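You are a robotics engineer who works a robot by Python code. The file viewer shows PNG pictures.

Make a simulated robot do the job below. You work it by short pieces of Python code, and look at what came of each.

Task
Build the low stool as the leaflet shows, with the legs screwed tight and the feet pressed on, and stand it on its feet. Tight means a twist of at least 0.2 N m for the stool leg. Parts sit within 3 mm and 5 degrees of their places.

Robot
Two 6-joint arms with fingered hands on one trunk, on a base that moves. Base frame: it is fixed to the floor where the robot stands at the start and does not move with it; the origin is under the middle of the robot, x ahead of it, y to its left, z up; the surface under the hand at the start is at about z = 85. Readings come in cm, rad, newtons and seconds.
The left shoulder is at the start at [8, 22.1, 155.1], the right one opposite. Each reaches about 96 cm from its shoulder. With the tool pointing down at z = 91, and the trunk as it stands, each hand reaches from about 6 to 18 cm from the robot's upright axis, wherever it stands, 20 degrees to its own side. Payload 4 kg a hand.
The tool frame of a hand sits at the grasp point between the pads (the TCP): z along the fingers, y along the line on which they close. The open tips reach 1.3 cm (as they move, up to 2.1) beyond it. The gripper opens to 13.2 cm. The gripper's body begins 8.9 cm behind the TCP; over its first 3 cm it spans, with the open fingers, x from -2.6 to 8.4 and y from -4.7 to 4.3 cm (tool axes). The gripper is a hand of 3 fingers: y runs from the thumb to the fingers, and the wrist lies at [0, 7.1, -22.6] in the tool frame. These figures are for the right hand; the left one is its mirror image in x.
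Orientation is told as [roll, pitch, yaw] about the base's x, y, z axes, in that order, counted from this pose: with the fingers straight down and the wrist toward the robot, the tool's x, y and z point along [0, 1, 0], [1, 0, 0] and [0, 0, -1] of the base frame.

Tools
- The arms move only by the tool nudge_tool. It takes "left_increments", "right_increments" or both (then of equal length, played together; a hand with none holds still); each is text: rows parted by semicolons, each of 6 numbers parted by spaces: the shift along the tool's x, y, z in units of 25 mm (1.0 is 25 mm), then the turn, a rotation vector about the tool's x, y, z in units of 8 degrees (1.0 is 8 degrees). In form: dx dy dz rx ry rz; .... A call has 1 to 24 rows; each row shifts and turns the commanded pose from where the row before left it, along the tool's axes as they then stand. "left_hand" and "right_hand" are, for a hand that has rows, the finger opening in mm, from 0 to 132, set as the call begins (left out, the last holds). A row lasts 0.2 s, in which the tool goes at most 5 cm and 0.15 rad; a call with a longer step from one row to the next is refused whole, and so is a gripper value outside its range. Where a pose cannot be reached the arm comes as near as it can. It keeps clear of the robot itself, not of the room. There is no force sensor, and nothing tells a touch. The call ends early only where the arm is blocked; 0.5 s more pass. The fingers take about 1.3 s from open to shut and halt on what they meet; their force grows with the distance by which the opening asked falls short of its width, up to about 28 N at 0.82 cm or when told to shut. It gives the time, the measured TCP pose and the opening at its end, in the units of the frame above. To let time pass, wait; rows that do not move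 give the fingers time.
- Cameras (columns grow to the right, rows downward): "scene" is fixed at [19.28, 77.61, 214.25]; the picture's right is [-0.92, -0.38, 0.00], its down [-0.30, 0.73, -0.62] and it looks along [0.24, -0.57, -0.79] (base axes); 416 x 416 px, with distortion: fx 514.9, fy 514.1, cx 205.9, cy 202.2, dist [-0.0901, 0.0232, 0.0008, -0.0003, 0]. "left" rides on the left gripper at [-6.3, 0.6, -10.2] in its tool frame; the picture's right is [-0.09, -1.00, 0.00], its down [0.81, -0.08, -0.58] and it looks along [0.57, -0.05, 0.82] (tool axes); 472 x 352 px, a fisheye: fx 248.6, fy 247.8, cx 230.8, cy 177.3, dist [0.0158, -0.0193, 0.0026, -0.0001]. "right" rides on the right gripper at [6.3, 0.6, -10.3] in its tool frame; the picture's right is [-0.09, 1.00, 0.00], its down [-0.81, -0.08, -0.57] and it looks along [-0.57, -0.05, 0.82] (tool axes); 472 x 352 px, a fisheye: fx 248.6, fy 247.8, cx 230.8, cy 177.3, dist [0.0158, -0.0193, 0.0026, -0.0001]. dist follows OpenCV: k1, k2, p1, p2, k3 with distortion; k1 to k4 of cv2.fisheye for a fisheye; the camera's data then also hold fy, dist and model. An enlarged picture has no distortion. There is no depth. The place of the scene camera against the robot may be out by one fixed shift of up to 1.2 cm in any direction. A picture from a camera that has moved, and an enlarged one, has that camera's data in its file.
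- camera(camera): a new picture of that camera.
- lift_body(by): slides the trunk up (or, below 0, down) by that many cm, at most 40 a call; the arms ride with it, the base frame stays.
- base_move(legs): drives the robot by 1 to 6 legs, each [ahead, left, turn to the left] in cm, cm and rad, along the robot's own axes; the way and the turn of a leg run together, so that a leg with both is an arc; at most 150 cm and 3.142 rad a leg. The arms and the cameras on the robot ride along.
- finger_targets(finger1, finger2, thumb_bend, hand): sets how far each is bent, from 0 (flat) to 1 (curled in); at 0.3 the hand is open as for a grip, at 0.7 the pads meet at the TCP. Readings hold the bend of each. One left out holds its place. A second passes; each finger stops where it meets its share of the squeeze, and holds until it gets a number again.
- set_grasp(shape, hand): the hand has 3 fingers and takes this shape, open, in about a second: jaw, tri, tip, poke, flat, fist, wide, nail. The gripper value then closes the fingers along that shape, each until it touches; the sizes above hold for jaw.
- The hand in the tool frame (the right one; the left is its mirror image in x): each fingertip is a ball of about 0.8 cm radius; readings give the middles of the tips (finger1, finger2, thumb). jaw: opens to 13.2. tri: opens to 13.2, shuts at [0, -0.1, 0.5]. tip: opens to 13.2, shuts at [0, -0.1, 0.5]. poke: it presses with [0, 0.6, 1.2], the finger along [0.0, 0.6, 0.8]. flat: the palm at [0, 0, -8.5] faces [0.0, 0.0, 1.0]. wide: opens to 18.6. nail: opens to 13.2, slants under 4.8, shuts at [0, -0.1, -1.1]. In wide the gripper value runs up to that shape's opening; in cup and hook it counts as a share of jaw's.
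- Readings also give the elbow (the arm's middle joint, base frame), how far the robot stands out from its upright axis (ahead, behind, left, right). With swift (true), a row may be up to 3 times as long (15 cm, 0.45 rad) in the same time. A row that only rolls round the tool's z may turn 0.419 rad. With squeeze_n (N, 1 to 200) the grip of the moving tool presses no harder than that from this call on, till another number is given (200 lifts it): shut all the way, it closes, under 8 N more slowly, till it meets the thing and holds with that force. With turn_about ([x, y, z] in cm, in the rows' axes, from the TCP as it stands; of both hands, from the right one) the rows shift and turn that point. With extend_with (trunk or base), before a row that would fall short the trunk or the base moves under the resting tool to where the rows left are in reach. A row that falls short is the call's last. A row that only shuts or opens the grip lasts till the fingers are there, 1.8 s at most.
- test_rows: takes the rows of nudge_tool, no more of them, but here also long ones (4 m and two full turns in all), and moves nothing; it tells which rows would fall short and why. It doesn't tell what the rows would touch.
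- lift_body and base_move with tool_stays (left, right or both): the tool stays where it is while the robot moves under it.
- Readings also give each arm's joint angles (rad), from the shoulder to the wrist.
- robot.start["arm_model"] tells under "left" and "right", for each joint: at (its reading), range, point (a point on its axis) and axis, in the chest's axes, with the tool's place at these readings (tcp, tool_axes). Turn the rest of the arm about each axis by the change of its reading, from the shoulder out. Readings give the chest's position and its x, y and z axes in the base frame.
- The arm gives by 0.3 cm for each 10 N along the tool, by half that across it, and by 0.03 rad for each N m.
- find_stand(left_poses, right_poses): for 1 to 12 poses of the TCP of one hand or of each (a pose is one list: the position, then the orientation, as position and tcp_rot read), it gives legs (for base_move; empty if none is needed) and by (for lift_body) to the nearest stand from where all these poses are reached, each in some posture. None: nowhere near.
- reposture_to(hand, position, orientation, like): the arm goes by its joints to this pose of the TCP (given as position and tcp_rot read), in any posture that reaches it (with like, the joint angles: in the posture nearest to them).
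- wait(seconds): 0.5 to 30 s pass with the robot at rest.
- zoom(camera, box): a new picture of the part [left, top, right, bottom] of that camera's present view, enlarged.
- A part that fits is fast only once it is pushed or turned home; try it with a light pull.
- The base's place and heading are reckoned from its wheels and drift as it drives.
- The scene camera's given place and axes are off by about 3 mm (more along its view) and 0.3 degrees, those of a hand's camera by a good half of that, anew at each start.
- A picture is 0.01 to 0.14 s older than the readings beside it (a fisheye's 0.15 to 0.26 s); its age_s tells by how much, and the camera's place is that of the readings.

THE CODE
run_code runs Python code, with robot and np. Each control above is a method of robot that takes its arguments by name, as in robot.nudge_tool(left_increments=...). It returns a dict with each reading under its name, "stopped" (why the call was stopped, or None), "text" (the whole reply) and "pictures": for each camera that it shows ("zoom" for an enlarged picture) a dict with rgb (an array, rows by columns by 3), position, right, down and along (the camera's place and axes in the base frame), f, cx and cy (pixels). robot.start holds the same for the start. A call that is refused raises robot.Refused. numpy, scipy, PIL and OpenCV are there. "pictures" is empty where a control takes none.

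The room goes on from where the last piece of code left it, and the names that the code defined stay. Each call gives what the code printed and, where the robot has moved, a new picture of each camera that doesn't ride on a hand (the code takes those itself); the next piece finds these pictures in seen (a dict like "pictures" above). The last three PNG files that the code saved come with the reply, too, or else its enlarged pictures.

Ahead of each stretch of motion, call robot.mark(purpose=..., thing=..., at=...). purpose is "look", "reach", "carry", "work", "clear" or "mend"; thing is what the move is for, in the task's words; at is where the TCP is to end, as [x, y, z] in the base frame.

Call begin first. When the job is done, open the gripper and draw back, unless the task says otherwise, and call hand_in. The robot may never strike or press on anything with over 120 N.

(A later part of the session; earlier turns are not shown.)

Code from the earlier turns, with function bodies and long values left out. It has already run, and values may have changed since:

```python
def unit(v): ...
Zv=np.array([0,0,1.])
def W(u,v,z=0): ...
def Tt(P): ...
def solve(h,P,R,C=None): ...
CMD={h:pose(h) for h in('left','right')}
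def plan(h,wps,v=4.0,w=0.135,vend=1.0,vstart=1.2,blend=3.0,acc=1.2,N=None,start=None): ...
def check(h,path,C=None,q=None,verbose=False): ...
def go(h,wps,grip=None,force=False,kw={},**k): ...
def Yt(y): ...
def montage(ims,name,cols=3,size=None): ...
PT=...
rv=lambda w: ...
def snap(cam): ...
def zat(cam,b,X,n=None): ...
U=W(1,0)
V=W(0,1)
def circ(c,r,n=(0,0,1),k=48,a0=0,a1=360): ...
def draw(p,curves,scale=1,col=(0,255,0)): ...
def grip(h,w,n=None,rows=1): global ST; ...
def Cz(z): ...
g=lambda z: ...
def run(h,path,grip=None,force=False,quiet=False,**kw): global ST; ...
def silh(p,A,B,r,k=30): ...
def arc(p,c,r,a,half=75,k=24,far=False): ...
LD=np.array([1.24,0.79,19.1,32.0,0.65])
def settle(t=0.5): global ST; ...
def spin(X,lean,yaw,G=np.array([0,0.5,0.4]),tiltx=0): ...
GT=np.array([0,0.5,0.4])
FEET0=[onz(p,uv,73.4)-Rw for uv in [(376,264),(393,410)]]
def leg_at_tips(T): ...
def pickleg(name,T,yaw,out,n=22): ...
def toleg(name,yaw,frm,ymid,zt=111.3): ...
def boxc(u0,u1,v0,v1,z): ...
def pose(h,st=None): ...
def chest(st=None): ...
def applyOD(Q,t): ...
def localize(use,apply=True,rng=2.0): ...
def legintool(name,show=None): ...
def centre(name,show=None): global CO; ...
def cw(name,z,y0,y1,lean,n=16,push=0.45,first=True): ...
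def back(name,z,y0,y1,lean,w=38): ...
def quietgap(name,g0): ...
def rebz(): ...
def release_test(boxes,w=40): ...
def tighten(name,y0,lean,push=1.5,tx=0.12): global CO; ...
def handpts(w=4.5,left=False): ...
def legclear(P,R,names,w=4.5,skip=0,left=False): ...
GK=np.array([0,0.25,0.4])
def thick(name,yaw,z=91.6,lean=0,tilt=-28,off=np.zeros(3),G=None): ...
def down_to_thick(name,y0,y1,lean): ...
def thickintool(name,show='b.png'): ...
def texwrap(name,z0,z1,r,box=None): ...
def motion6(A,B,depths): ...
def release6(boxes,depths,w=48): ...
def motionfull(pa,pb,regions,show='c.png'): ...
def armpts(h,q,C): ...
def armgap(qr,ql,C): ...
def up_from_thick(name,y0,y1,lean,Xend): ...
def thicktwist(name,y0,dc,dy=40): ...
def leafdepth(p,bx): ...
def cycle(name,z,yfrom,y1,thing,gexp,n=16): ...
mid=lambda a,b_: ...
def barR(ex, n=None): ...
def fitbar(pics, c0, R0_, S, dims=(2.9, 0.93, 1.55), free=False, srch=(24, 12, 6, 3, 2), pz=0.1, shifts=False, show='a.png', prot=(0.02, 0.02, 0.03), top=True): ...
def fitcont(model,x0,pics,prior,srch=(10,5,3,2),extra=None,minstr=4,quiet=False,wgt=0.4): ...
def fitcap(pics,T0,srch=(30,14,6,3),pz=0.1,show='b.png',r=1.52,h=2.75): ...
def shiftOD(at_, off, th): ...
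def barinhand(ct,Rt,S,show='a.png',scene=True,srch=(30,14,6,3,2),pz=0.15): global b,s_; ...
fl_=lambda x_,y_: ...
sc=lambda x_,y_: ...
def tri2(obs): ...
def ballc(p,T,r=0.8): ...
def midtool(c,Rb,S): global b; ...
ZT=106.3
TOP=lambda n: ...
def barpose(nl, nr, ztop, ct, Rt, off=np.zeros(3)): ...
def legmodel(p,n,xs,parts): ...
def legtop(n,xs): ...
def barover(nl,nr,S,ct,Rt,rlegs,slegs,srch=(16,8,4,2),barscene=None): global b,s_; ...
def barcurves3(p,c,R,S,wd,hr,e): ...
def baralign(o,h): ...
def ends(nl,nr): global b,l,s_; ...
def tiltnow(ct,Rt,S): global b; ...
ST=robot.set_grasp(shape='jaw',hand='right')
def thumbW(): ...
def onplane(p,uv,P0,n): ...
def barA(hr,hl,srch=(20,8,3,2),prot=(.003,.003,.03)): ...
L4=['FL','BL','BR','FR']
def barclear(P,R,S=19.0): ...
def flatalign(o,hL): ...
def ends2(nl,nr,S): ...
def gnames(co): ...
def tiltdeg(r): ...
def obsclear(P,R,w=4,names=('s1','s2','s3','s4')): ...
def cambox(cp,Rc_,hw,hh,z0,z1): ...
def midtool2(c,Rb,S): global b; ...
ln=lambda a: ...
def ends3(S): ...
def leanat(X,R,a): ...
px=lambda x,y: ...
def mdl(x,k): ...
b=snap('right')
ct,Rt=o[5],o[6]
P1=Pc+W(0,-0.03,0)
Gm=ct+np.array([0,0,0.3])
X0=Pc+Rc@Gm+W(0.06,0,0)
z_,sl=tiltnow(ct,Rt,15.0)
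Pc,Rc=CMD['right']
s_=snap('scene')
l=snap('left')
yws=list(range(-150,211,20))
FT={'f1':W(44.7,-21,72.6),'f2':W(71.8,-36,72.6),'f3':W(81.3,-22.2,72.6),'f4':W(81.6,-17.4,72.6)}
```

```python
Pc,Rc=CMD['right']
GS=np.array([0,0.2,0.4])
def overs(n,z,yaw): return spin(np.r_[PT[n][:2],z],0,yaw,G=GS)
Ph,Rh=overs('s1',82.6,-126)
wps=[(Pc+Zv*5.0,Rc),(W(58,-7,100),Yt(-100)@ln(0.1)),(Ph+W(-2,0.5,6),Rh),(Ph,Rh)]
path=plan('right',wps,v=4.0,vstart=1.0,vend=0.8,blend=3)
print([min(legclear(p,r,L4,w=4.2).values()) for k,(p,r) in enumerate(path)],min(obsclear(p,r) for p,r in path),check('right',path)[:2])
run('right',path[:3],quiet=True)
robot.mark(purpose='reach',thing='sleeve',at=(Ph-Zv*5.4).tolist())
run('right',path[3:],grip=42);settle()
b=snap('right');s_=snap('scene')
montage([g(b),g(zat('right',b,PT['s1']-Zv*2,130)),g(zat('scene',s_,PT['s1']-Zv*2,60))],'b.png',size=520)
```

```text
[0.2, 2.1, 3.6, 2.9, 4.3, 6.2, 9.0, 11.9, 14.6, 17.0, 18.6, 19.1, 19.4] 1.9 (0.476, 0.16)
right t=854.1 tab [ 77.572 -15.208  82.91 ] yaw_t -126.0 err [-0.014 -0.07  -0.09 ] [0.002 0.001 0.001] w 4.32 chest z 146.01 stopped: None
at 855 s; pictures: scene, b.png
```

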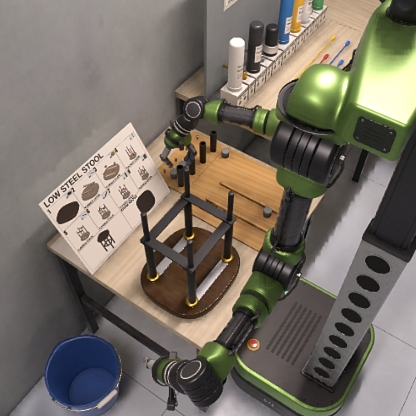

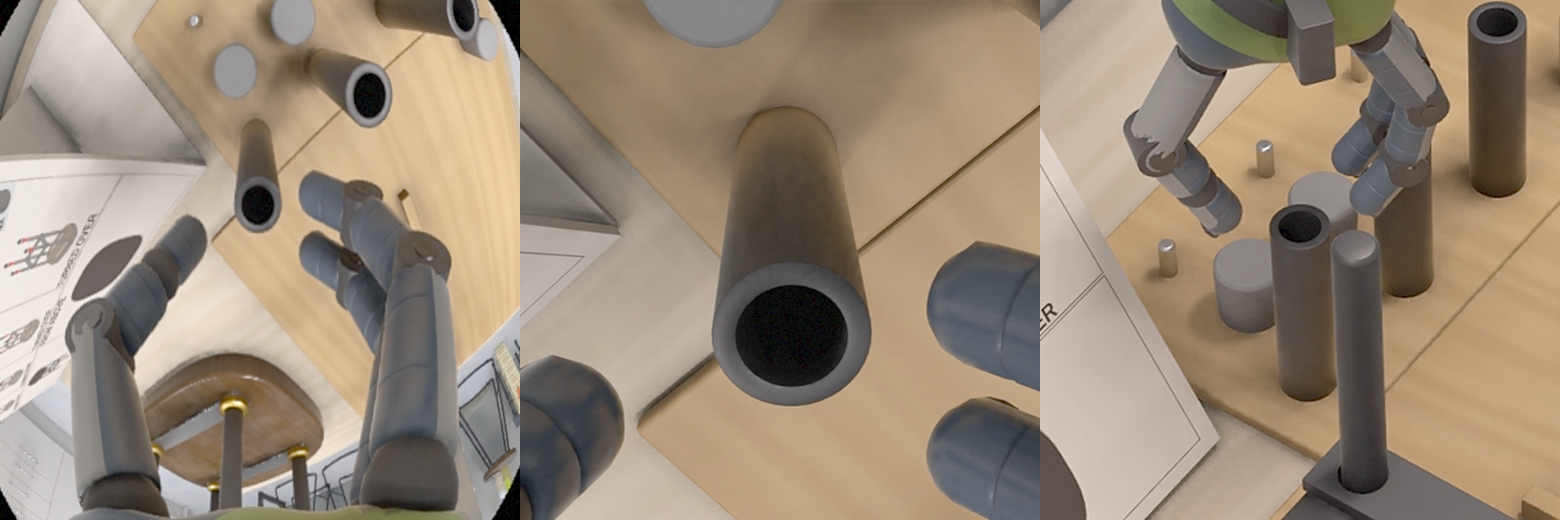

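```python
SD=np.array([1.22,0.88,9.6])
def tubecurves(p,T,a,d=None,zr=(0.3,None)):
    ro,ri,L=SD if d is None else d
    return [circ(T,ro-0.02,a,50),circ(T,ri,a,50)]+silh(p,T-a*zr[0],T-a*((zr[1] or L)-0.2),ro,40)+[arc(p,T-a*L,ro,a,75,30)]
def fittube(pics,T0,a0=Zv,free=False,srch=(24,12,6,3,2),pz=0.15,ptilt=0.004,show='a.png',pxy=0.4):
    e1=unit(np.cross(V,a0));e2=np.cross(a0,e1)
    def get(x): return T0+x[:3],unit(a0+x[3]*e1+x[4]*e2),SD+(x[5:8] if free else 0)
    def model(x,k):
        T,a,d=get(x);sh=x[8:11] if pics[k]['position'][2]>150 else 0
        return tubecurves(pics[k],T+sh,a,d)
    x=fitcont(model,np.zeros(11),pics,np.array([pxy,pxy,pz,ptilt,ptilt,.05,.05,.15,.2,.2,.08]),srch=srch,minstr=2.5)
    if show: montage([draw(dict(p,rgb=g(p)),model(x,k),472/p['rgb'].shape[0]) for k,p in enumerate(pics)],show,size=472,cols=len(pics))
    T,a,d=get(x);print('tube top',Tt(T),'axis',Tt(a),'dims',d,'scene shift',Tt(x[8:11]));return T,a,d
T0=np.r_[PT['s1'][:2],80.25]
Ts,a_,d_=fittube([zat('right',b,T0,70),zat('right',b,T0-Zv*6,70),zat('scene',s_,T0-Zv*4.5,40)],T0,free=True)
```

```text
fit {0: (149, 0.27), 1: (157, 0.24), 2: (206, 0.25)}
tube top [ 77.304 -15.387  80.319] axis [-0.001  0.001  1.   ] dims [1.255 0.882 9.596] scene shift [ 0.009  0.254 -0.033]
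at 855 s; pictures: a.png
```

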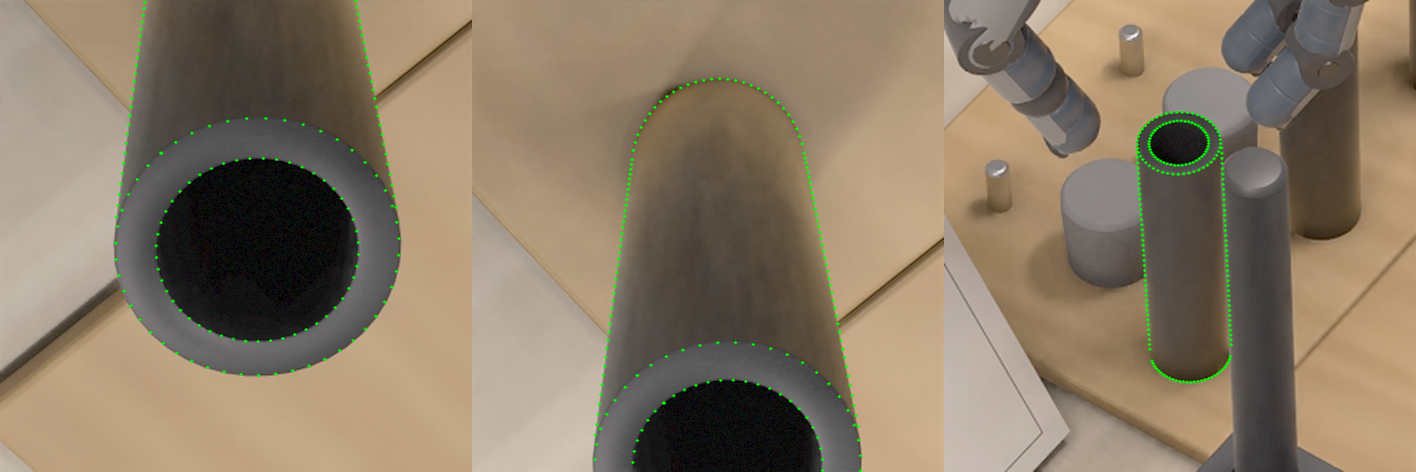

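```python
SD=np.array([1.25,0.882,9.6])
def picksleeve(Ts,R,n=12):
    e=pose('right')[0]-CMD['right'][0]
    Pg=np.r_[Ts[:2],77.3]-R@GS-e*[.5,.5,0]
    go('right',[(Pg+Zv*4,R),(Pg,R)],v=1.5,vstart=0.7,vend=0.6,acc=0.5,blend=0.5,kw=dict(quiet=True))
    grip('right',0,n);return Pg
Pc,Rc=CMD['right'];Pg=picksleeve(Ts,Rc)
robot.mark(purpose='carry',thing='sleeve',at=np.r_[PT['FL'][:2],101.6].tolist())
go('right',[(Pg+Zv*4.5,Rc)],v=1.2,vstart=0.5,vend=0.8,acc=0.4);settle();print(ST['right_fingertips'])
def sleeveinhand(Tt_,at_,srch=(30,14,6,3,2),show='a.png',ptilt=0.03):
    global b,s_
    P,R=pose('right');b=snap('right');s_=snap('scene');T0=P+R@Tt_;a0=R@at_
    T,a,_=fittube([zat('right',b,T0,100),zat('right',b,T0-a0*6.5,80),zat('scene',s_,T0-a0*4.5,40)],T0,a0,srch=srch,pz=0.25,ptilt=ptilt,show=show)
    print('in tool',R.T@(T-P),R.T@a);return R.T@(T-P),R.T@a
st_,sa_=sleeveinhand(np.array([0,0.2,-2.8]),np.array([0,0,-1.]))
```

```text
right t=857.8 tab [ 77.441 -15.268  77.58 ] yaw_t -126.0 err [ 0.036 -0.088 -0.12 ] [0.002 0.001 0.001] w 1.87 chest z 146.01 stopped: None
[[1.23, 1.7, 0.51], [-1.25, 1.41, 0.44], [0.02, -1.76, 0.45]] [0.65, 0.67, 0.64]
right t=859.3 tab [ 77.441 -15.36   81.95 ] yaw_t -126.0 err [ 0.036 -0.18  -0.25 ] [0.002 0.001 0.001] w 1.81 chest z 146.01 stopped: None
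[[1.23, 1.7, 0.51], [-1.2, 1.26, 0.49], [-0.02, -1.74, 0.33]]
fit {0: (125, 0.27), 1: (84, 0.23), 2: (195, 0.22)}
tube top [ 77.388 -15.691  84.721] axis [-0.016 -0.032  0.999] dims [1.25  0.882 9.6  ] scene shift [-0.085  0.266 -0.041]
in tool [ 0.118  0.313 -2.752] [ 0.004  0.034 -0.999]
at 860 s; pictures: scene, a.png
```

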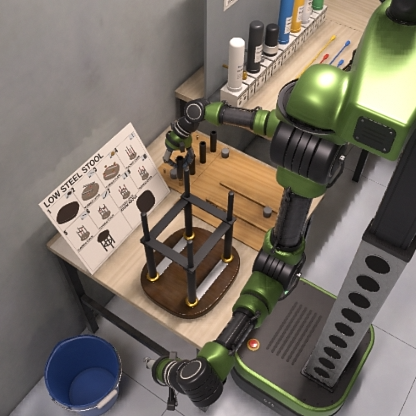

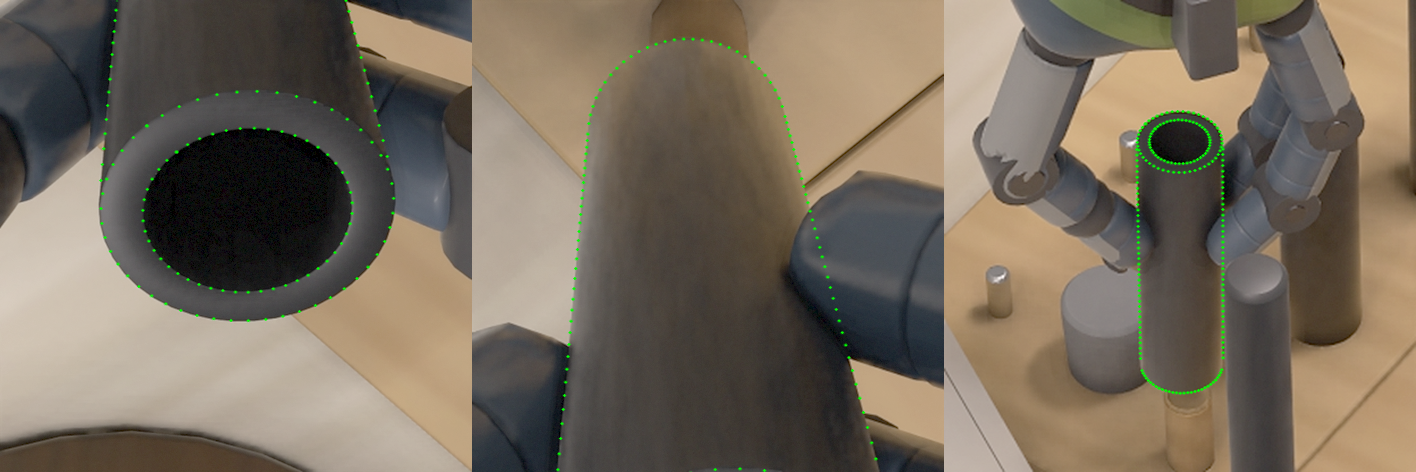

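```python
def tubepose(Xb,yaw,st_,sa_,L=9.6,a=Zv):
    # tool pose with the tube's lower end at Xb and its axis along a
    R0_=Yt(yaw);a0=R0_@sa_;w=np.cross(a0,a);R=rv(unit(w)*np.arcsin(np.linalg.norm(w)))@R0_ if np.linalg.norm(w)>1e-9 else R0_
    return Xb-R@(st_-sa_*L),R
def tubeclear(P,R,st_,sa_,L=9.6,r=1.25):
    X=np.array([P+R@(st_-sa_*t) for t in np.linspace(0,L,10)]);o=9
    for n in L4:
        dz=np.maximum(0,X[:,2]-106.4);dh=np.maximum(np.linalg.norm(X[:,:2]-PT[n][:2],axis=1)-1.25-r,0);o=min(o,np.hypot(dz,dh).min())
    t=np.array([Tt(x) for x in X]);d=np.c_[np.maximum(np.abs(t[:,0]-53.5)-9.2-r,0),np.maximum(np.abs(t[:,1]-12.6)-11.3-r,0),np.maximum(t[:,2]-94.6,0)]
    return round(float(min(o,np.linalg.norm(d,axis=1).min())),1)
def checkpath(path,cl):
    c_=np.array([(min(legclear(p,r,L4,w=2.5).values()),cl(p,r)) for p,r in path]);m=check('right',path)[:2];print('clear',c_.min(0),m,len(path));return c_.min(0),m[0]
BIASY=W(0.15,-0.3,0)
Pv,Rv=tubepose(TOP('FL')+Zv*1.3+BIASY,-85,st_,sa_)
Pc,Rc=CMD['right']
wps=[(Pc+W(-0.5,0.3,5),Rc),(W(62,-9,104),Yt(-105)),(W(53,3,112),Yt(-95)),(Pv+W(1.5,-3.5,0.8),Rv),(Pv,Rv)]
path=plan('right',wps,v=4.0,vstart=1.0,vend=0.7,acc=0.8,blend=4)
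c_,m=checkpath(path,lambda p,r:tubeclear(p,r,st_,sa_))
if c_.min()>1 and m>0.03:
    run('right',path);settle();print(ST['right_fingertips'])
    st_,sa_=sleeveinhand(st_,sa_);l=snap('left')
    montage([g(b),g(zat('right',b,TOP('FL'),90)),g(zat('scene',s_,TOP('FL'),60))],'b.png',size=520)
```

```text
clear [3.5 1.2] (0.174, 0.14) 20
right t=864.2 tab [ 46.193  21.998 114.39 ] yaw_t -85.3 err [ 0.06  -0.135 -0.049] [-0.002 -0.001 -0.005] w 1.77 chest z 145.95 stopped: None
[[1.23, 1.7, 0.51], [-1.21, 1.26, 0.4], [-0.02, -1.74, 0.33]]
fit {0: (112, 0.27), 1: (87, 0.03), 2: (171, 0.25)}
tube top [ 46.343  21.851 117.137] axis [0.002 0.01  1.   ] dims [1.25  0.882 9.6  ] scene shift [-0.048  0.358 -0.036]
in tool [ 0.176  0.255 -2.749] [ 0.01   0.027 -1.   ]
at 865 s; pictures: scene, a.png, b.png
```

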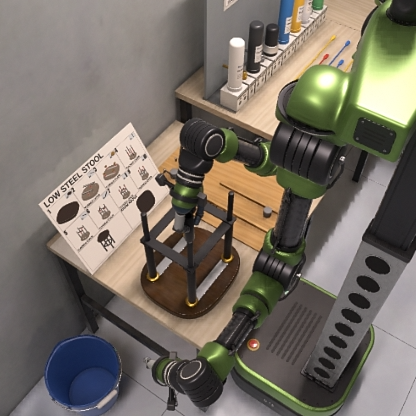

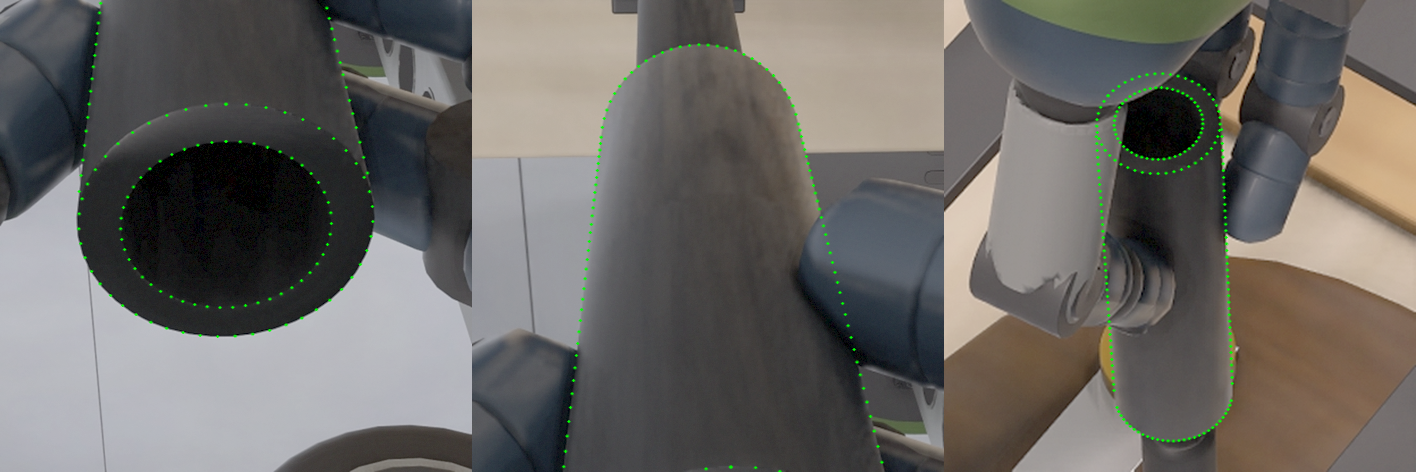

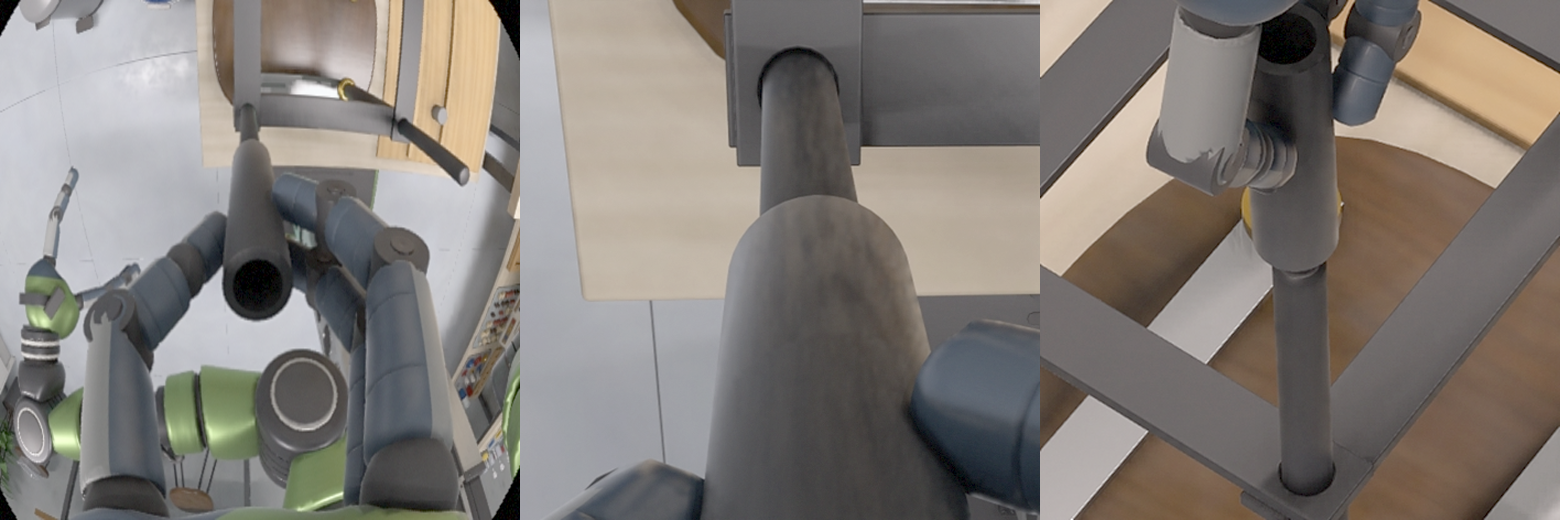

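```python
def tubeover(n,st_,sa_,srch=(20,10,4,2),show='a.png',zl=(96,104.3),zs=(95.8,104.6)):
    global b,s_
    P,R=pose('right');b=snap('right');s_=snap('scene');T0=P+R@st_;a0=R@sa_;e1=unit(np.cross(V,a0));e2=np.cross(a0,e1);Lt=TOP(n)
    pics=[zat('right',b,T0,100),zat('right',b,T0-a0*6.5,80),zat('right',b,Lt-Zv*4,60),zat('scene',s_,T0-a0*5,40),zat('scene',s_,Lt-Zv*5,44)]
    def get(x): return T0+x[:3],unit(a0+x[3]*e1+x[4]*e2),Lt+x[5]*U+x[6]*V,unit(Zv+x[7]*U+x[8]*V)
    def model(x,k):
        T,a,Lq,la=get(x);p=pics[k];sh=x[9:12] if k>=3 else 0
        if k in(0,1,3): return tubecurves(p,T+sh,a)
        z0,z1=zl if k==2 else zs
        return silh(p,Lq+sh-la*(ZT-z0),Lq+sh-la*(ZT-z1),LD[1],50)
    x=fitcont(model,np.zeros(12),pics,np.array([.2,.2,.15,.02,.02,.4,.4,.003,.003,.4,.4,.1]),srch=srch,minstr=2.5)
    if show: montage([draw(dict(p,rgb=g(p)),model(x,k),320/p['rgb'].shape[0]) for k,p in enumerate(pics)],show,size=320,cols=5)
    T,a,Lq,la=get(x);d=T-a*SD[2]-Lq
    print('bottom-tip',Tt(d),'axis',Tt(a),'leg off',x[5:7],'scene',Tt(x[9:12]),'in tool',R.T@(T-P),R.T@a)
    return d,a,R.T@(T-P),R.T@a
d_,a_,st_,sa_=tubeover('FL',st_,sa_)
```

```text
fit {0: (121, 0.39), 1: (87, 0.07), 2: (23, 0.51), 3: (178, 0.31), 4: (100, 0.4)}
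bottom-tip [ 0.505 -0.539  1.244] axis [0.002 0.009 1.   ] leg off [-0.288  0.074] scene [-0.062  0.369 -0.027] in tool [ 0.179  0.257 -2.755] [ 0.01   0.027 -1.   ]
at 865 s; pictures: a.png
```

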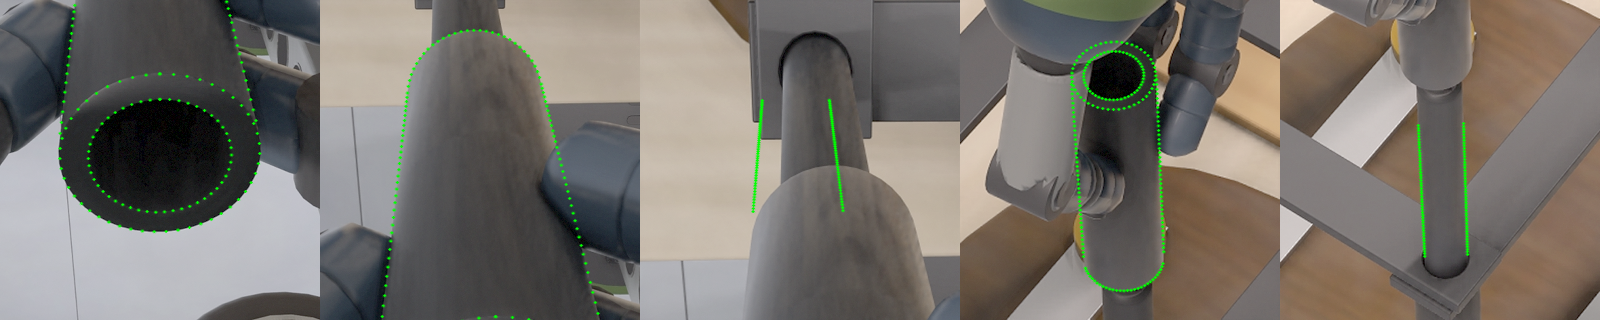

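```python
SHIFT=W(-0.05,0.36,-0.03)
def tubeover(n,st_,sa_,srch=(30,14,6,3,2),show='a.png',zl=(95.4,101),zs=(95.8,104.6),hide=None):
    global b,s_,SHIFT
    P,R=pose('right');b=snap('right');s_=snap('scene');T0=P+R@st_;a0=R@sa_;e1=unit(np.cross(V,a0));e2=np.cross(a0,e1);Lt=TOP(n)-SHIFT*[1,1,0]
    pics=[zat('right',b,T0,100),zat('right',b,T0-a0*6.5,80),zat('right',b,Lt-Zv*6,60),zat('scene',s_,T0-a0*5,40),zat('scene',s_,Lt-Zv*5,44)]
    def get(x): return T0+x[:3],unit(a0+x[3]*e1+x[4]*e2),Lt+x[5]*U+x[6]*V,unit(Zv+x[7]*U+x[8]*V)
    def model(x,k):
        T,a,Lq,la=get(x);p=pics[k];sh=SHIFT+x[9:12] if k>=3 else 0
        if k in(0,1,3): return tubecurves(p,T+sh,a)
        z0,z1=zl if k==2 else zs
        return silh(p,Lq+sh-la*(ZT-z0),Lq+sh-la*(ZT-z1),LD[1],24 if k==2 else 50)
    x=fitcont(model,np.zeros(12),pics,np.array([.2,.2,.15,.02,.02,.4,.4,.002,.002,.4,.4,.1]),srch=srch,minstr=2.5)
    if show: montage([draw(dict(p,rgb=g(p)),model(x,k),320/p['rgb'].shape[0]) for k,p in enumerate(pics)],show,size=320,cols=5)
    T,a,Lq,la=get(x);d=T-a*SD[2]-Lq;SHIFT=SHIFT+x[9:12]
    print('bottom-tip',Tt(d),'axis',Tt(a),'leg vs scene place',Tt(Lq+SHIFT-TOP(n)),'scene',Tt(SHIFT),'in tool',R.T@(T-P),R.T@a)
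    return d,a,R.T@(T-P),R.T@a
d_,a_,st_,sa_=tubeover('FL',st_,sa_)
```

```text
fit {0: (116, 0.49), 1: (88, 0.01), 2: (44, 0.75), 3: (176, 0.25), 4: (100, 0.48)}
bottom-tip [ 0.094 -0.027  1.248] axis [0.002 0.01  1.   ] leg vs scene place [ 0.066 -0.076 -0.044] scene [-0.058  0.363 -0.044] in tool [ 0.182  0.256 -2.759] [ 0.01   0.027 -1.   ]
at 865 s; pictures: a.png
```

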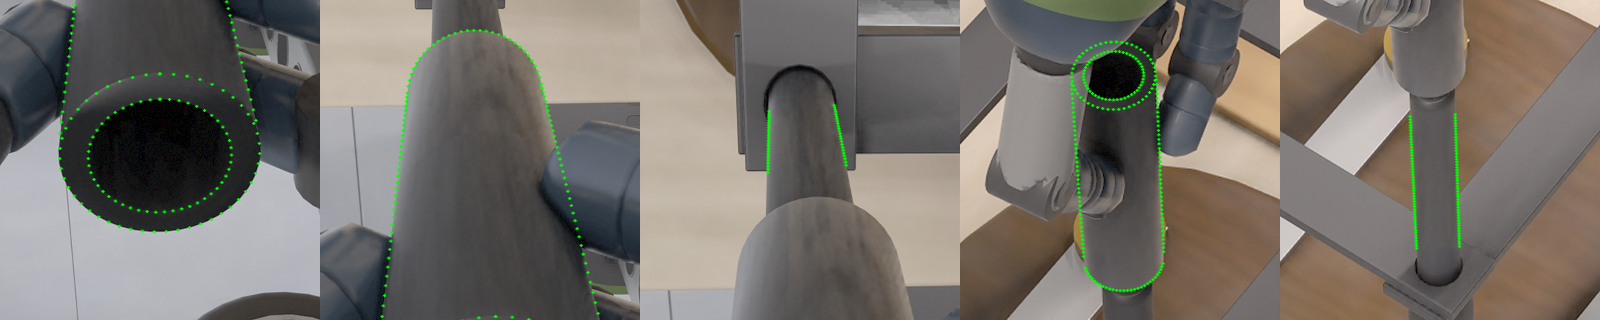

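```python
def tubestart(d_,depth=1.3):
    Pc,Rc=CMD['right'];P1=Pc-d_*[1,1,0];h=d_[2]
    zs=[h*0.35,h-0.35,h,h+0.4,h+0.85,h+depth]
    run('right',[(P1-Zv*z,Rc) for z in zs]);settle();print(ST['right_fingertips'])
tubestart(d_)
st2,sa2=sleeveinhand(st_,sa_)
```

```text
right t=866.3 tab [ 46.077  22.157 111.68 ] yaw_t -85.2 err [ 0.037 -0.003 -0.211] [-0.002 -0.003 -0.003] w 1.77 chest z 145.95 stopped: None
[[1.23, 1.7, 0.51], [-1.21, 1.26, 0.4], [-0.02, -1.74, 0.33]]
fit {0: (120, 0.48), 1: (90, 0.02), 2: (175, 0.28)}
tube top [ 46.288  22.044 114.435] axis [0.013 0.018 1.   ] dims [1.25  0.882 9.6  ] scene shift [ 0.022  0.305 -0.02 ]
in tool [ 0.22   0.23  -2.757] [ 0.021  0.019 -1.   ]
at 867 s; pictures: scene, a.png
```

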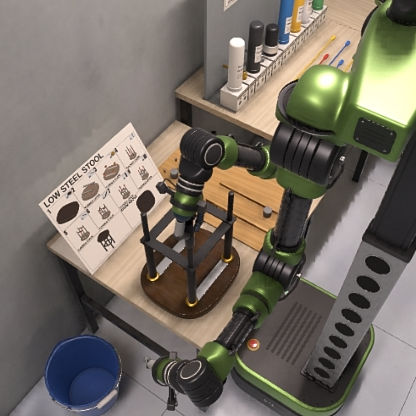

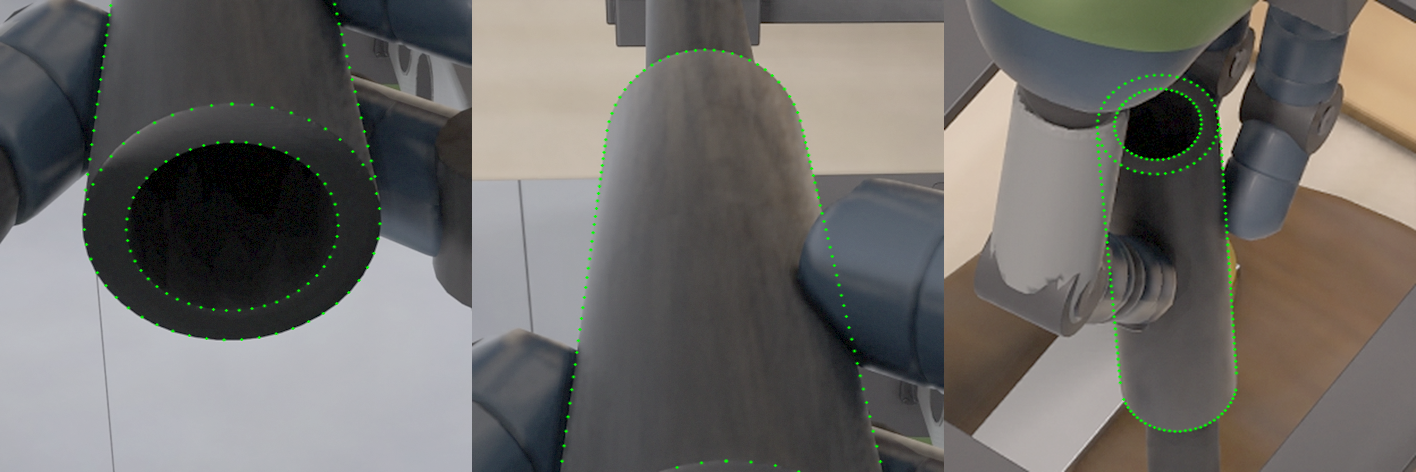

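```python
def tubedown(st2,sa2,extra=0.0):
    P,R=pose('right');Pc,Rc=CMD['right'];a=R@sa2;zb=(P+R@st2)[2]-SD[2];dx=-a*[1,1,0]*7.5
    go('right',[(Pc+dx-Zv*1.5,Rc),(Pc+dx-Zv*(zb-94.62+extra),Rc)],v=1.8,vstart=0.6,vend=0.3,acc=0.45,blend=0.7);settle();print(ST['right_fingertips'])
    return sleeveinhand(st2,unit(R.T@Zv),ptilt=0.02)
st3,sa3=tubedown(st2,sa2)
l=snap('left');montage([g(zat('scene',s_,W(46,22,99),60)),g(zat('left',l,W(46,22,96),90))[::-1,::-1]],'b.png',size=520,cols=2)
```

```text
right t=868.8 tab [ 45.937  22.044 101.55 ] yaw_t -85.3 err [-0.004  0.02  -0.126] [ 0.    -0.001 -0.005] w 1.77 chest z 146.0 stopped: None
[[1.23, 1.7, 0.51], [-1.21, 1.26, 0.4], [-0.02, -1.74, 0.33]]
fit {0: (72, 0.5), 1: (84, 0.21), 2: (154, 0.26)}
tube top [ 46.133  21.894 104.309] axis [0.002 0.007 1.   ] dims [1.25  0.882 9.6  ] scene shift [-0.058  0.355 -0.032]
in tool [ 0.196  0.266 -2.76 ] [ 0.008  0.029 -1.   ]
at 869 s; pictures: scene, a.png, b.png
```

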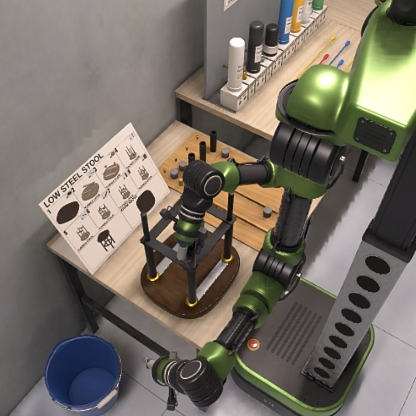

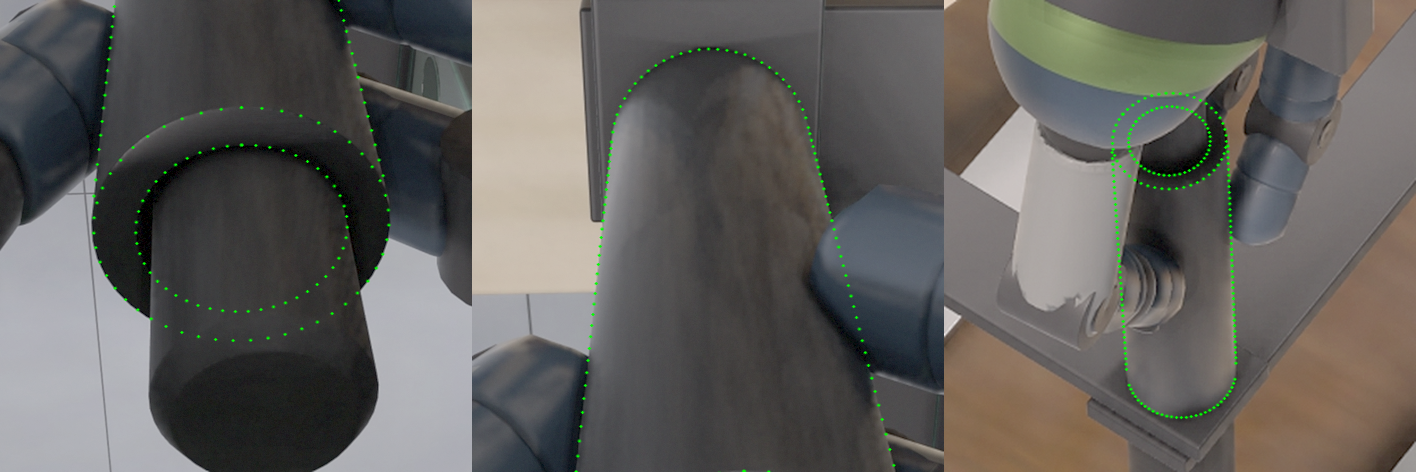

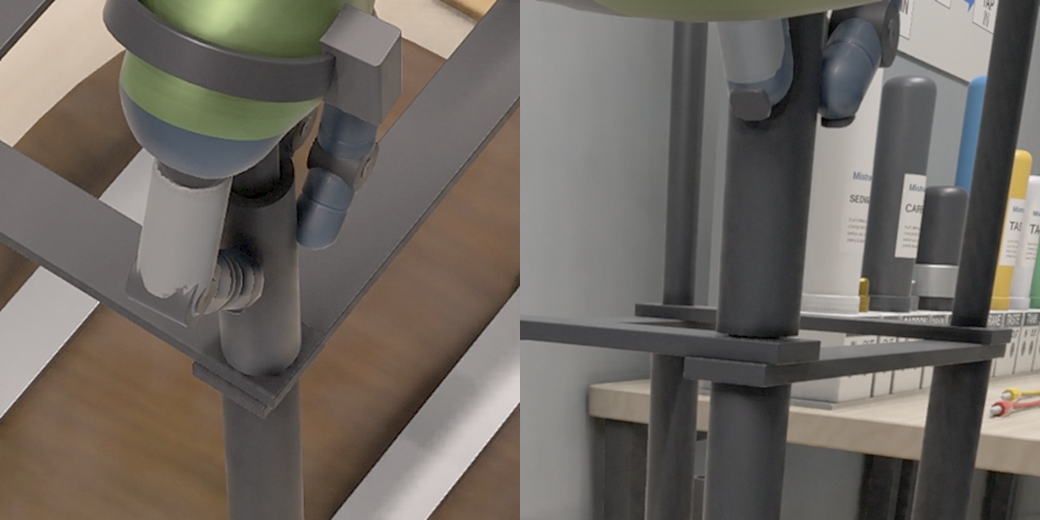

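```python
def tosleeve(n,yaw,via,left):
    global b,s_
    Pc,Rc=CMD['right'];robot.mark(purpose='clear',thing='sleeve',at=(Pc+Zv*8).tolist());grip('right',42)
    Ph,Rh=overs(n,82.8,yaw);Ph=Ph+W(-0.1,-0.1,0)
    wps=[(Pc+Zv*8.5,Rc)]+via+[(Ph+W(-2,0.5,6),Rh),(Ph,Rh)]
    path=plan('right',wps,v=4.3,vstart=1.0,vend=0.8,blend=3)
    cl=[min(legclear(p,r,L4,w=4.2).values()) for p,r in path];oc=min(obsclear(p,r,names=left) for p,r in path);m=check('right',path)[:2];print(cl,oc,m)
    assert min(cl)>0.4 and oc>0.8 and m[0]>0.02
    run('right',path[:3],quiet=True);robot.mark(purpose='reach',thing='sleeve',at=(Ph-Zv*5.4).tolist());run('right',path[3:]);settle()
    b=snap('right');s_=snap('scene');T0=np.r_[PT[n][:2],80.3]+W(-0.1,-0.1,0)
    return fittube([zat('right',b,T0,70),zat('right',b,T0-Zv*6,70),zat('scene',s_,T0-Zv*4.5,40)],T0,srch=(40,20,8,3,2))[0]
Ts=tosleeve('s2',-135,[(W(53,5,109.5),Yt(-95)),(W(64,-11,101),Yt(-113))],('s2','s3','s4'))
```

```text
right t=870.8 tab [ 46.028  22.054 101.39 ] yaw_t -85.2 err [ 0.086  0.03  -0.286] [-0.002 -0.001 -0.003] w 4.22 chest z 146.0 stopped: None
[[1.16, 2.89, 0.54], [-1.26, 2.81, 0.51], [0.02, -3.0, 0.42]] [0.57, 0.58, 0.57]
[1.1, 1.1, 1.8, 2.5, 5.3, 4.6, 4.2, 4.9, 2.1, 0.7, 3.4, 7.1, 10.8, 14.0, 17.1, 20.0, 22.7, 24.1, 24.6, 24.8] 2.0 (0.264, 0.14)
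right t=875.9 tab [ 77.45  -22.147  82.97 ] yaw_t -135.2 err [ 0.058  0.027 -0.23 ] [ 0.     0.001 -0.004] w 4.25 chest z 146.02 stopped: None
fit {0: (145, 0.25), 1: (164, 0.23), 2: (204, 0.23)}
tube top [ 77.325 -22.325  80.297] axis [-0.001  0.     1.   ] dims [1.25  0.882 9.6  ] scene shift [-0.06   0.179 -0.034]
at 876 s; pictures: scene, a.png
```

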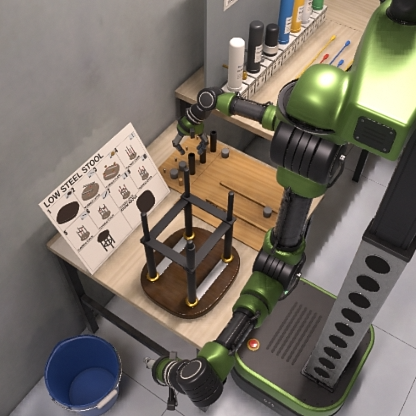

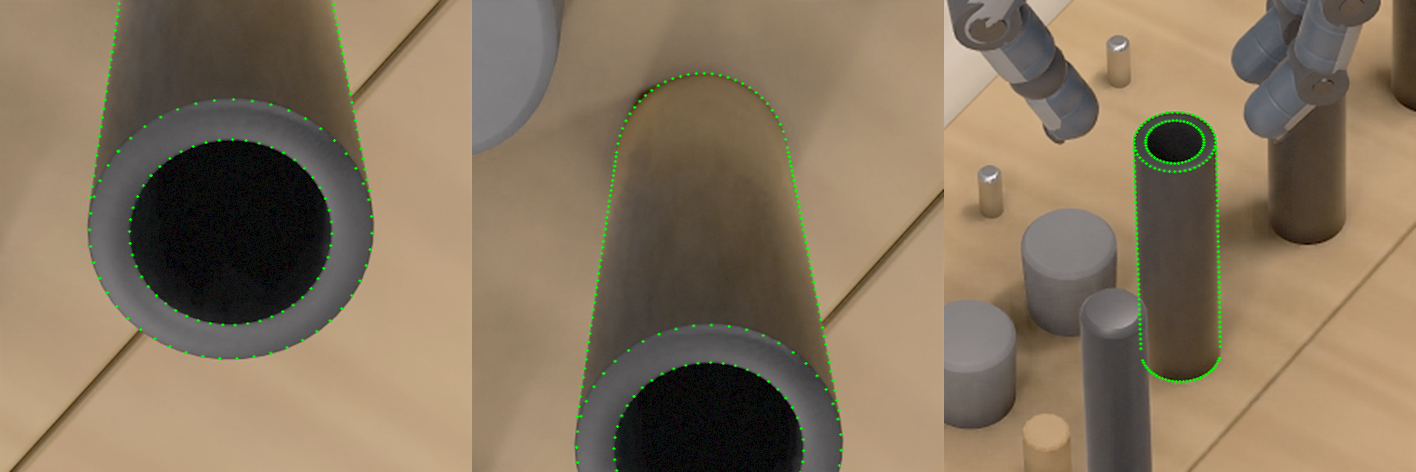

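```python
ST0,SA0=np.array([0.12,0.28,-2.76]),unit(np.array([0.005,0.03,-1.]))
def carrysleeve(Ts,leg,yaw,via,h=1.4):
    global st_,sa_,d_
    Pc,Rc=CMD['right']
    Pv,Rv=tubepose(TOP(leg)+Zv*h-SHIFT*[1,1,0],yaw,ST0,SA0)
    Pg=np.r_[Ts[:2],77.3]-Rc@GS
    ap=unit((Pv-via[-1][0])*[1,1,0])
    wps=[(Pg+Zv*9,Rc)]+via+[(Pv-ap*3.8+Zv*0.6,Rv),(Pv,Rv)]
    path=plan('right',wps,v=4.0,vstart=0.5,vend=0.7,acc=0.6,blend=3.5,start=(Pg,Rc))
    c_,m=checkpath(path,lambda p,r:tubeclear(p,r,ST0,SA0));assert c_.min()>1 and m>0.02
    Pg=picksleeve(Ts,Rc);robot.mark(purpose='carry',thing='sleeve',at=np.r_[PT[leg][:2],101.6].tolist())
    assert 1.4<ST['right_width']<2.5
    wps[0]=(Pg+Zv*9,Rc);run('right',plan('right',wps,v=4.0,vstart=0.5,vend=0.7,acc=0.6,blend=3.5));settle();print(ST['right_fingertips'])
    st_,sa_=sleeveinhand(ST0,SA0,show=None,srch=(50,24,10,4,2))
    d_,a_,st_,sa_=tubeover(leg,st_,sa_)
carrysleeve(Ts,'BL',-88,[(W(70,-8,103),Yt(-112)),(W(68,8,113.5),Yt(-95))])
```

```text
clear [5.7 1.3] (0.3, 0.22) 22
right t=879.5 tab [ 77.402 -22.208  77.68 ] yaw_t -135.2 err [-0.036 -0.007 -0.02 ] [ 0.     0.001 -0.004] w 1.72 chest z 146.02 stopped: None
[[1.2, 1.67, 0.59], [-1.21, 1.57, 0.45], [-0.01, -1.81, 0.36]] [0.65, 0.65, 0.64]
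right t=884.5 tab [ 61.081  21.721 114.25 ] yaw_t -88.1 err [-0.021 -0.109 -0.282] [-0.004 -0.002 -0.002] w 1.85 chest z 146.06 stopped: None
[[1.23, 1.44, 0.47], [-1.19, 1.51, 0.43], [-0.01, -1.81, 0.36]]
fit {0: (129, 0.5), 1: (78, 0.24), 2: (201, 0.24)}
tube top [ 61.065  21.586 117.068] axis [-0.006  0.022  1.   ] dims [1.25  0.882 9.6  ] scene shift [ 0.045  0.257 -0.024]
in tool [-0.002  0.214 -2.803] [ 0.002  0.01  -1.   ]
fit {0: (127, 0.51), 1: (82, 0.25), 2: (47, 0.29), 3: (201, 0.26), 4: (100, 0.24)}
bottom-tip [-0.052 -0.266  1.183] axis [-0.005  0.022  1.   ] leg vs scene place [ 0.041 -0.095 -0.026] scene [ 0.021  0.266 -0.026] in tool [ 0.007  0.216 -2.815] [ 0.003  0.01  -1.   ]
at 885 s; pictures: scene, a.png
```

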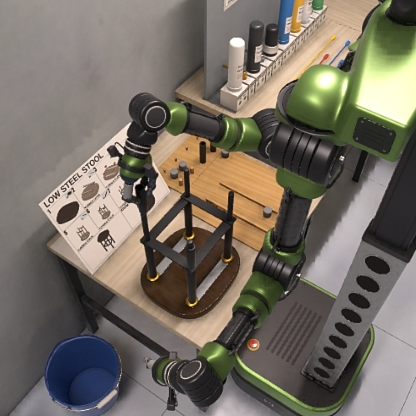

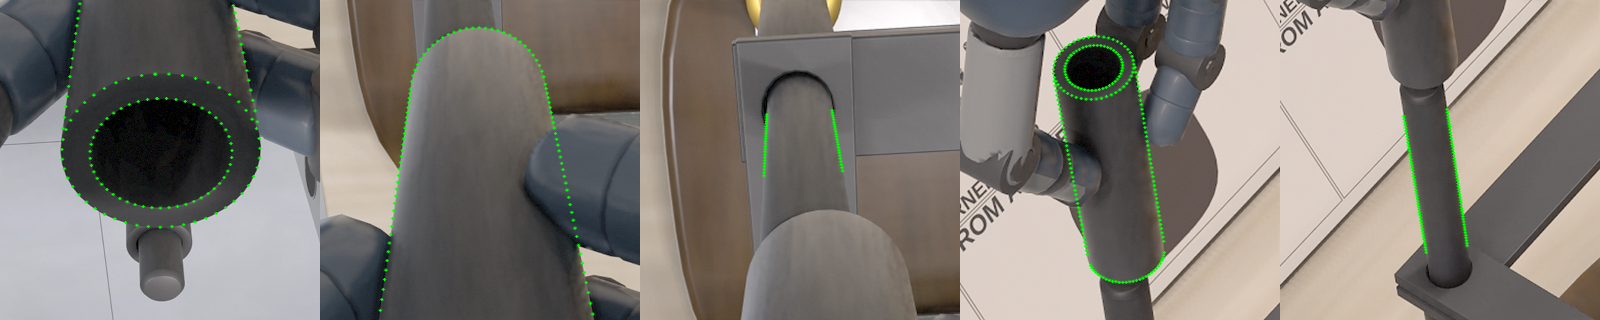

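```python
def tubefix(d,a,h=0.55,L=9.6):
    Pc,Rc=CMD['right'];Xb=Pc+Rc@(st_-sa_*L);w=np.cross(a,Zv);D=rv(w) if np.linalg.norm(w)>0.011 else np.eye(3)
    go('right',[(Xb-d+Zv*h+D@(Pc-Xb),D@Rc)],v=0.6,vstart=0.5,vend=0.3);settle()
P,R=pose('right');tubefix(d_,R@sa_)
d_,a_,st_,sa_=tubeover('BL',st_,sa_)
if np.linalg.norm(d_[:2])<0.2:
    tubestart(d_);st2,sa2=sleeveinhand(st_,sa_,show='b.png')
```

```text
right t=885.9 tab [ 61.267  21.946 113.85 ] yaw_t -88.1 err [ 0.078  0.002 -0.055] [-0.002 -0.003 -0.003] w 1.85 chest z 146.06 stopped: None
fit {0: (123, 0.49), 1: (81, 0.24), 2: (44, 0.78), 3: (197, 0.25), 4: (100, 0.23)}
bottom-tip [0.    0.071 0.727] axis [-0.002  0.001  1.   ] leg vs scene place [ 0.004 -0.06  -0.046] scene [-0.101  0.252 -0.046] in tool [ 0.007  0.214 -2.815] [ 0.002  0.009 -1.   ]
right t=888.0 tab [ 61.355  21.73  111.81 ] yaw_t -88.1 err [ 0.166 -0.143 -0.068] [-0.002 -0.003 -0.002] w 1.85 chest z 146.06 stopped: None
[[1.23, 1.44, 0.47], [-1.19, 1.51, 0.43], [-0.01, -1.81, 0.36]]
fit {0: (124, 0.49), 1: (82, 0.25), 2: (201, 0.25)}
tube top [ 61.338  21.545 114.592] axis [-0.002  0.001  1.   ] dims [1.25  0.882 9.6  ] scene shift [-0.14   0.401 -0.059]
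in tool [-0.003  0.211 -2.8  ] [ 0.002  0.009 -1.   ]
at 889 s; pictures: scene, a.png, b.png
```

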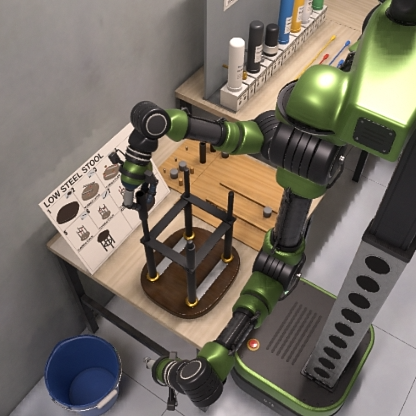

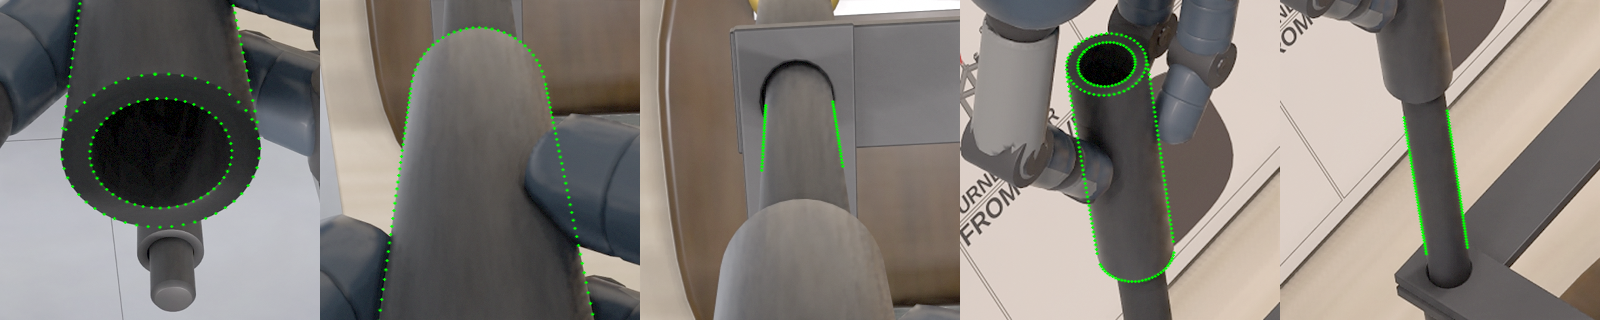

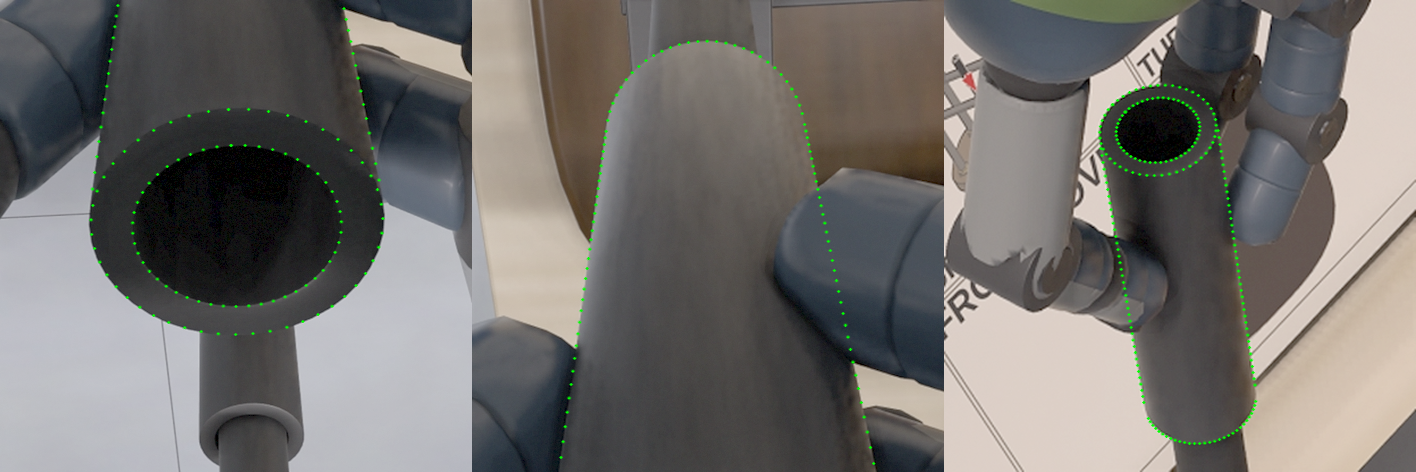

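```python
st3,sa3=tubedown(st2,sa2,extra=0.05)
P,R=pose('right');ztop=(P+R@st3)[2];print(ztop)
l=snap('left');montage([g(zat('scene',s_,W(61,22,99),60)),g(zat('left',l,W(61,22,96),70))[::-1,::-1]],'b.png',size=520,cols=2)
assert abs(ztop-104.25)<0.25
Ts=tosleeve('s3',-143,[(W(68,9,109.5),Yt(-98)),(W(72,-10,101),Yt(-118))],('s3','s4'))
```

```text
right t=890.6 tab [ 61.296  21.86  101.38 ] yaw_t -88.1 err [ 0.093 -0.003 -0.076] [-0.002 -0.001 -0.002] w 1.85 chest z 146.06 stopped: None
[[1.23, 1.44, 0.47], [-1.19, 1.51, 0.43], [-0.01, -1.81, 0.36]]
fit {0: (75, 0.43), 1: (81, 0.23), 2: (154, 0.24)}
tube top [ 61.291  21.659 104.217] axis [-0.001  0.001  1.   ] dims [1.25  0.882 9.6  ] scene shift [-0.049  0.325 -0.034]
in tool [-0.001  0.22  -2.844] [ 0.003  0.009 -1.   ]
104.21650409728925
right t=892.3 tab [ 61.461  21.855 101.23 ] yaw_t -88.1 err [ 0.258 -0.008 -0.226] [-0.002 -0.003 -0.002] w 4.2 chest z 146.02 stopped: None
[[1.26, 2.72, 0.52], [-1.21, 2.85, 0.45], [-0.02, -3.07, 0.35]] [0.58, 0.58, 0.57]
[1.1, 1.1, 1.9, 2.8, 6.2, 5.3, 4.6, 5.9, 8.6, 11.0, 13.5, 16.0, 19.0, 22.2, 25.2, 28.4, 30.1, 30.5, 30.8] 2.0 (0.412, 0.12)
right t=897.3 tab [ 77.349 -29.275  83.   ] yaw_t -143.1 err [ 0.053 -0.112 -0.2  ] [ 0.     0.001 -0.003] w 4.24 chest z 146.01 stopped: None
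fit {0: (144, 0.28), 1: (165, 0.23), 2: (208, 0.24)}
tube top [ 77.29  -29.359  80.304] axis [-0.     0.001  1.   ] dims [1.25  0.882 9.6  ] scene shift [-0.085  0.22  -0.04 ]
at 898 s; pictures: scene, b.png, a.png
```

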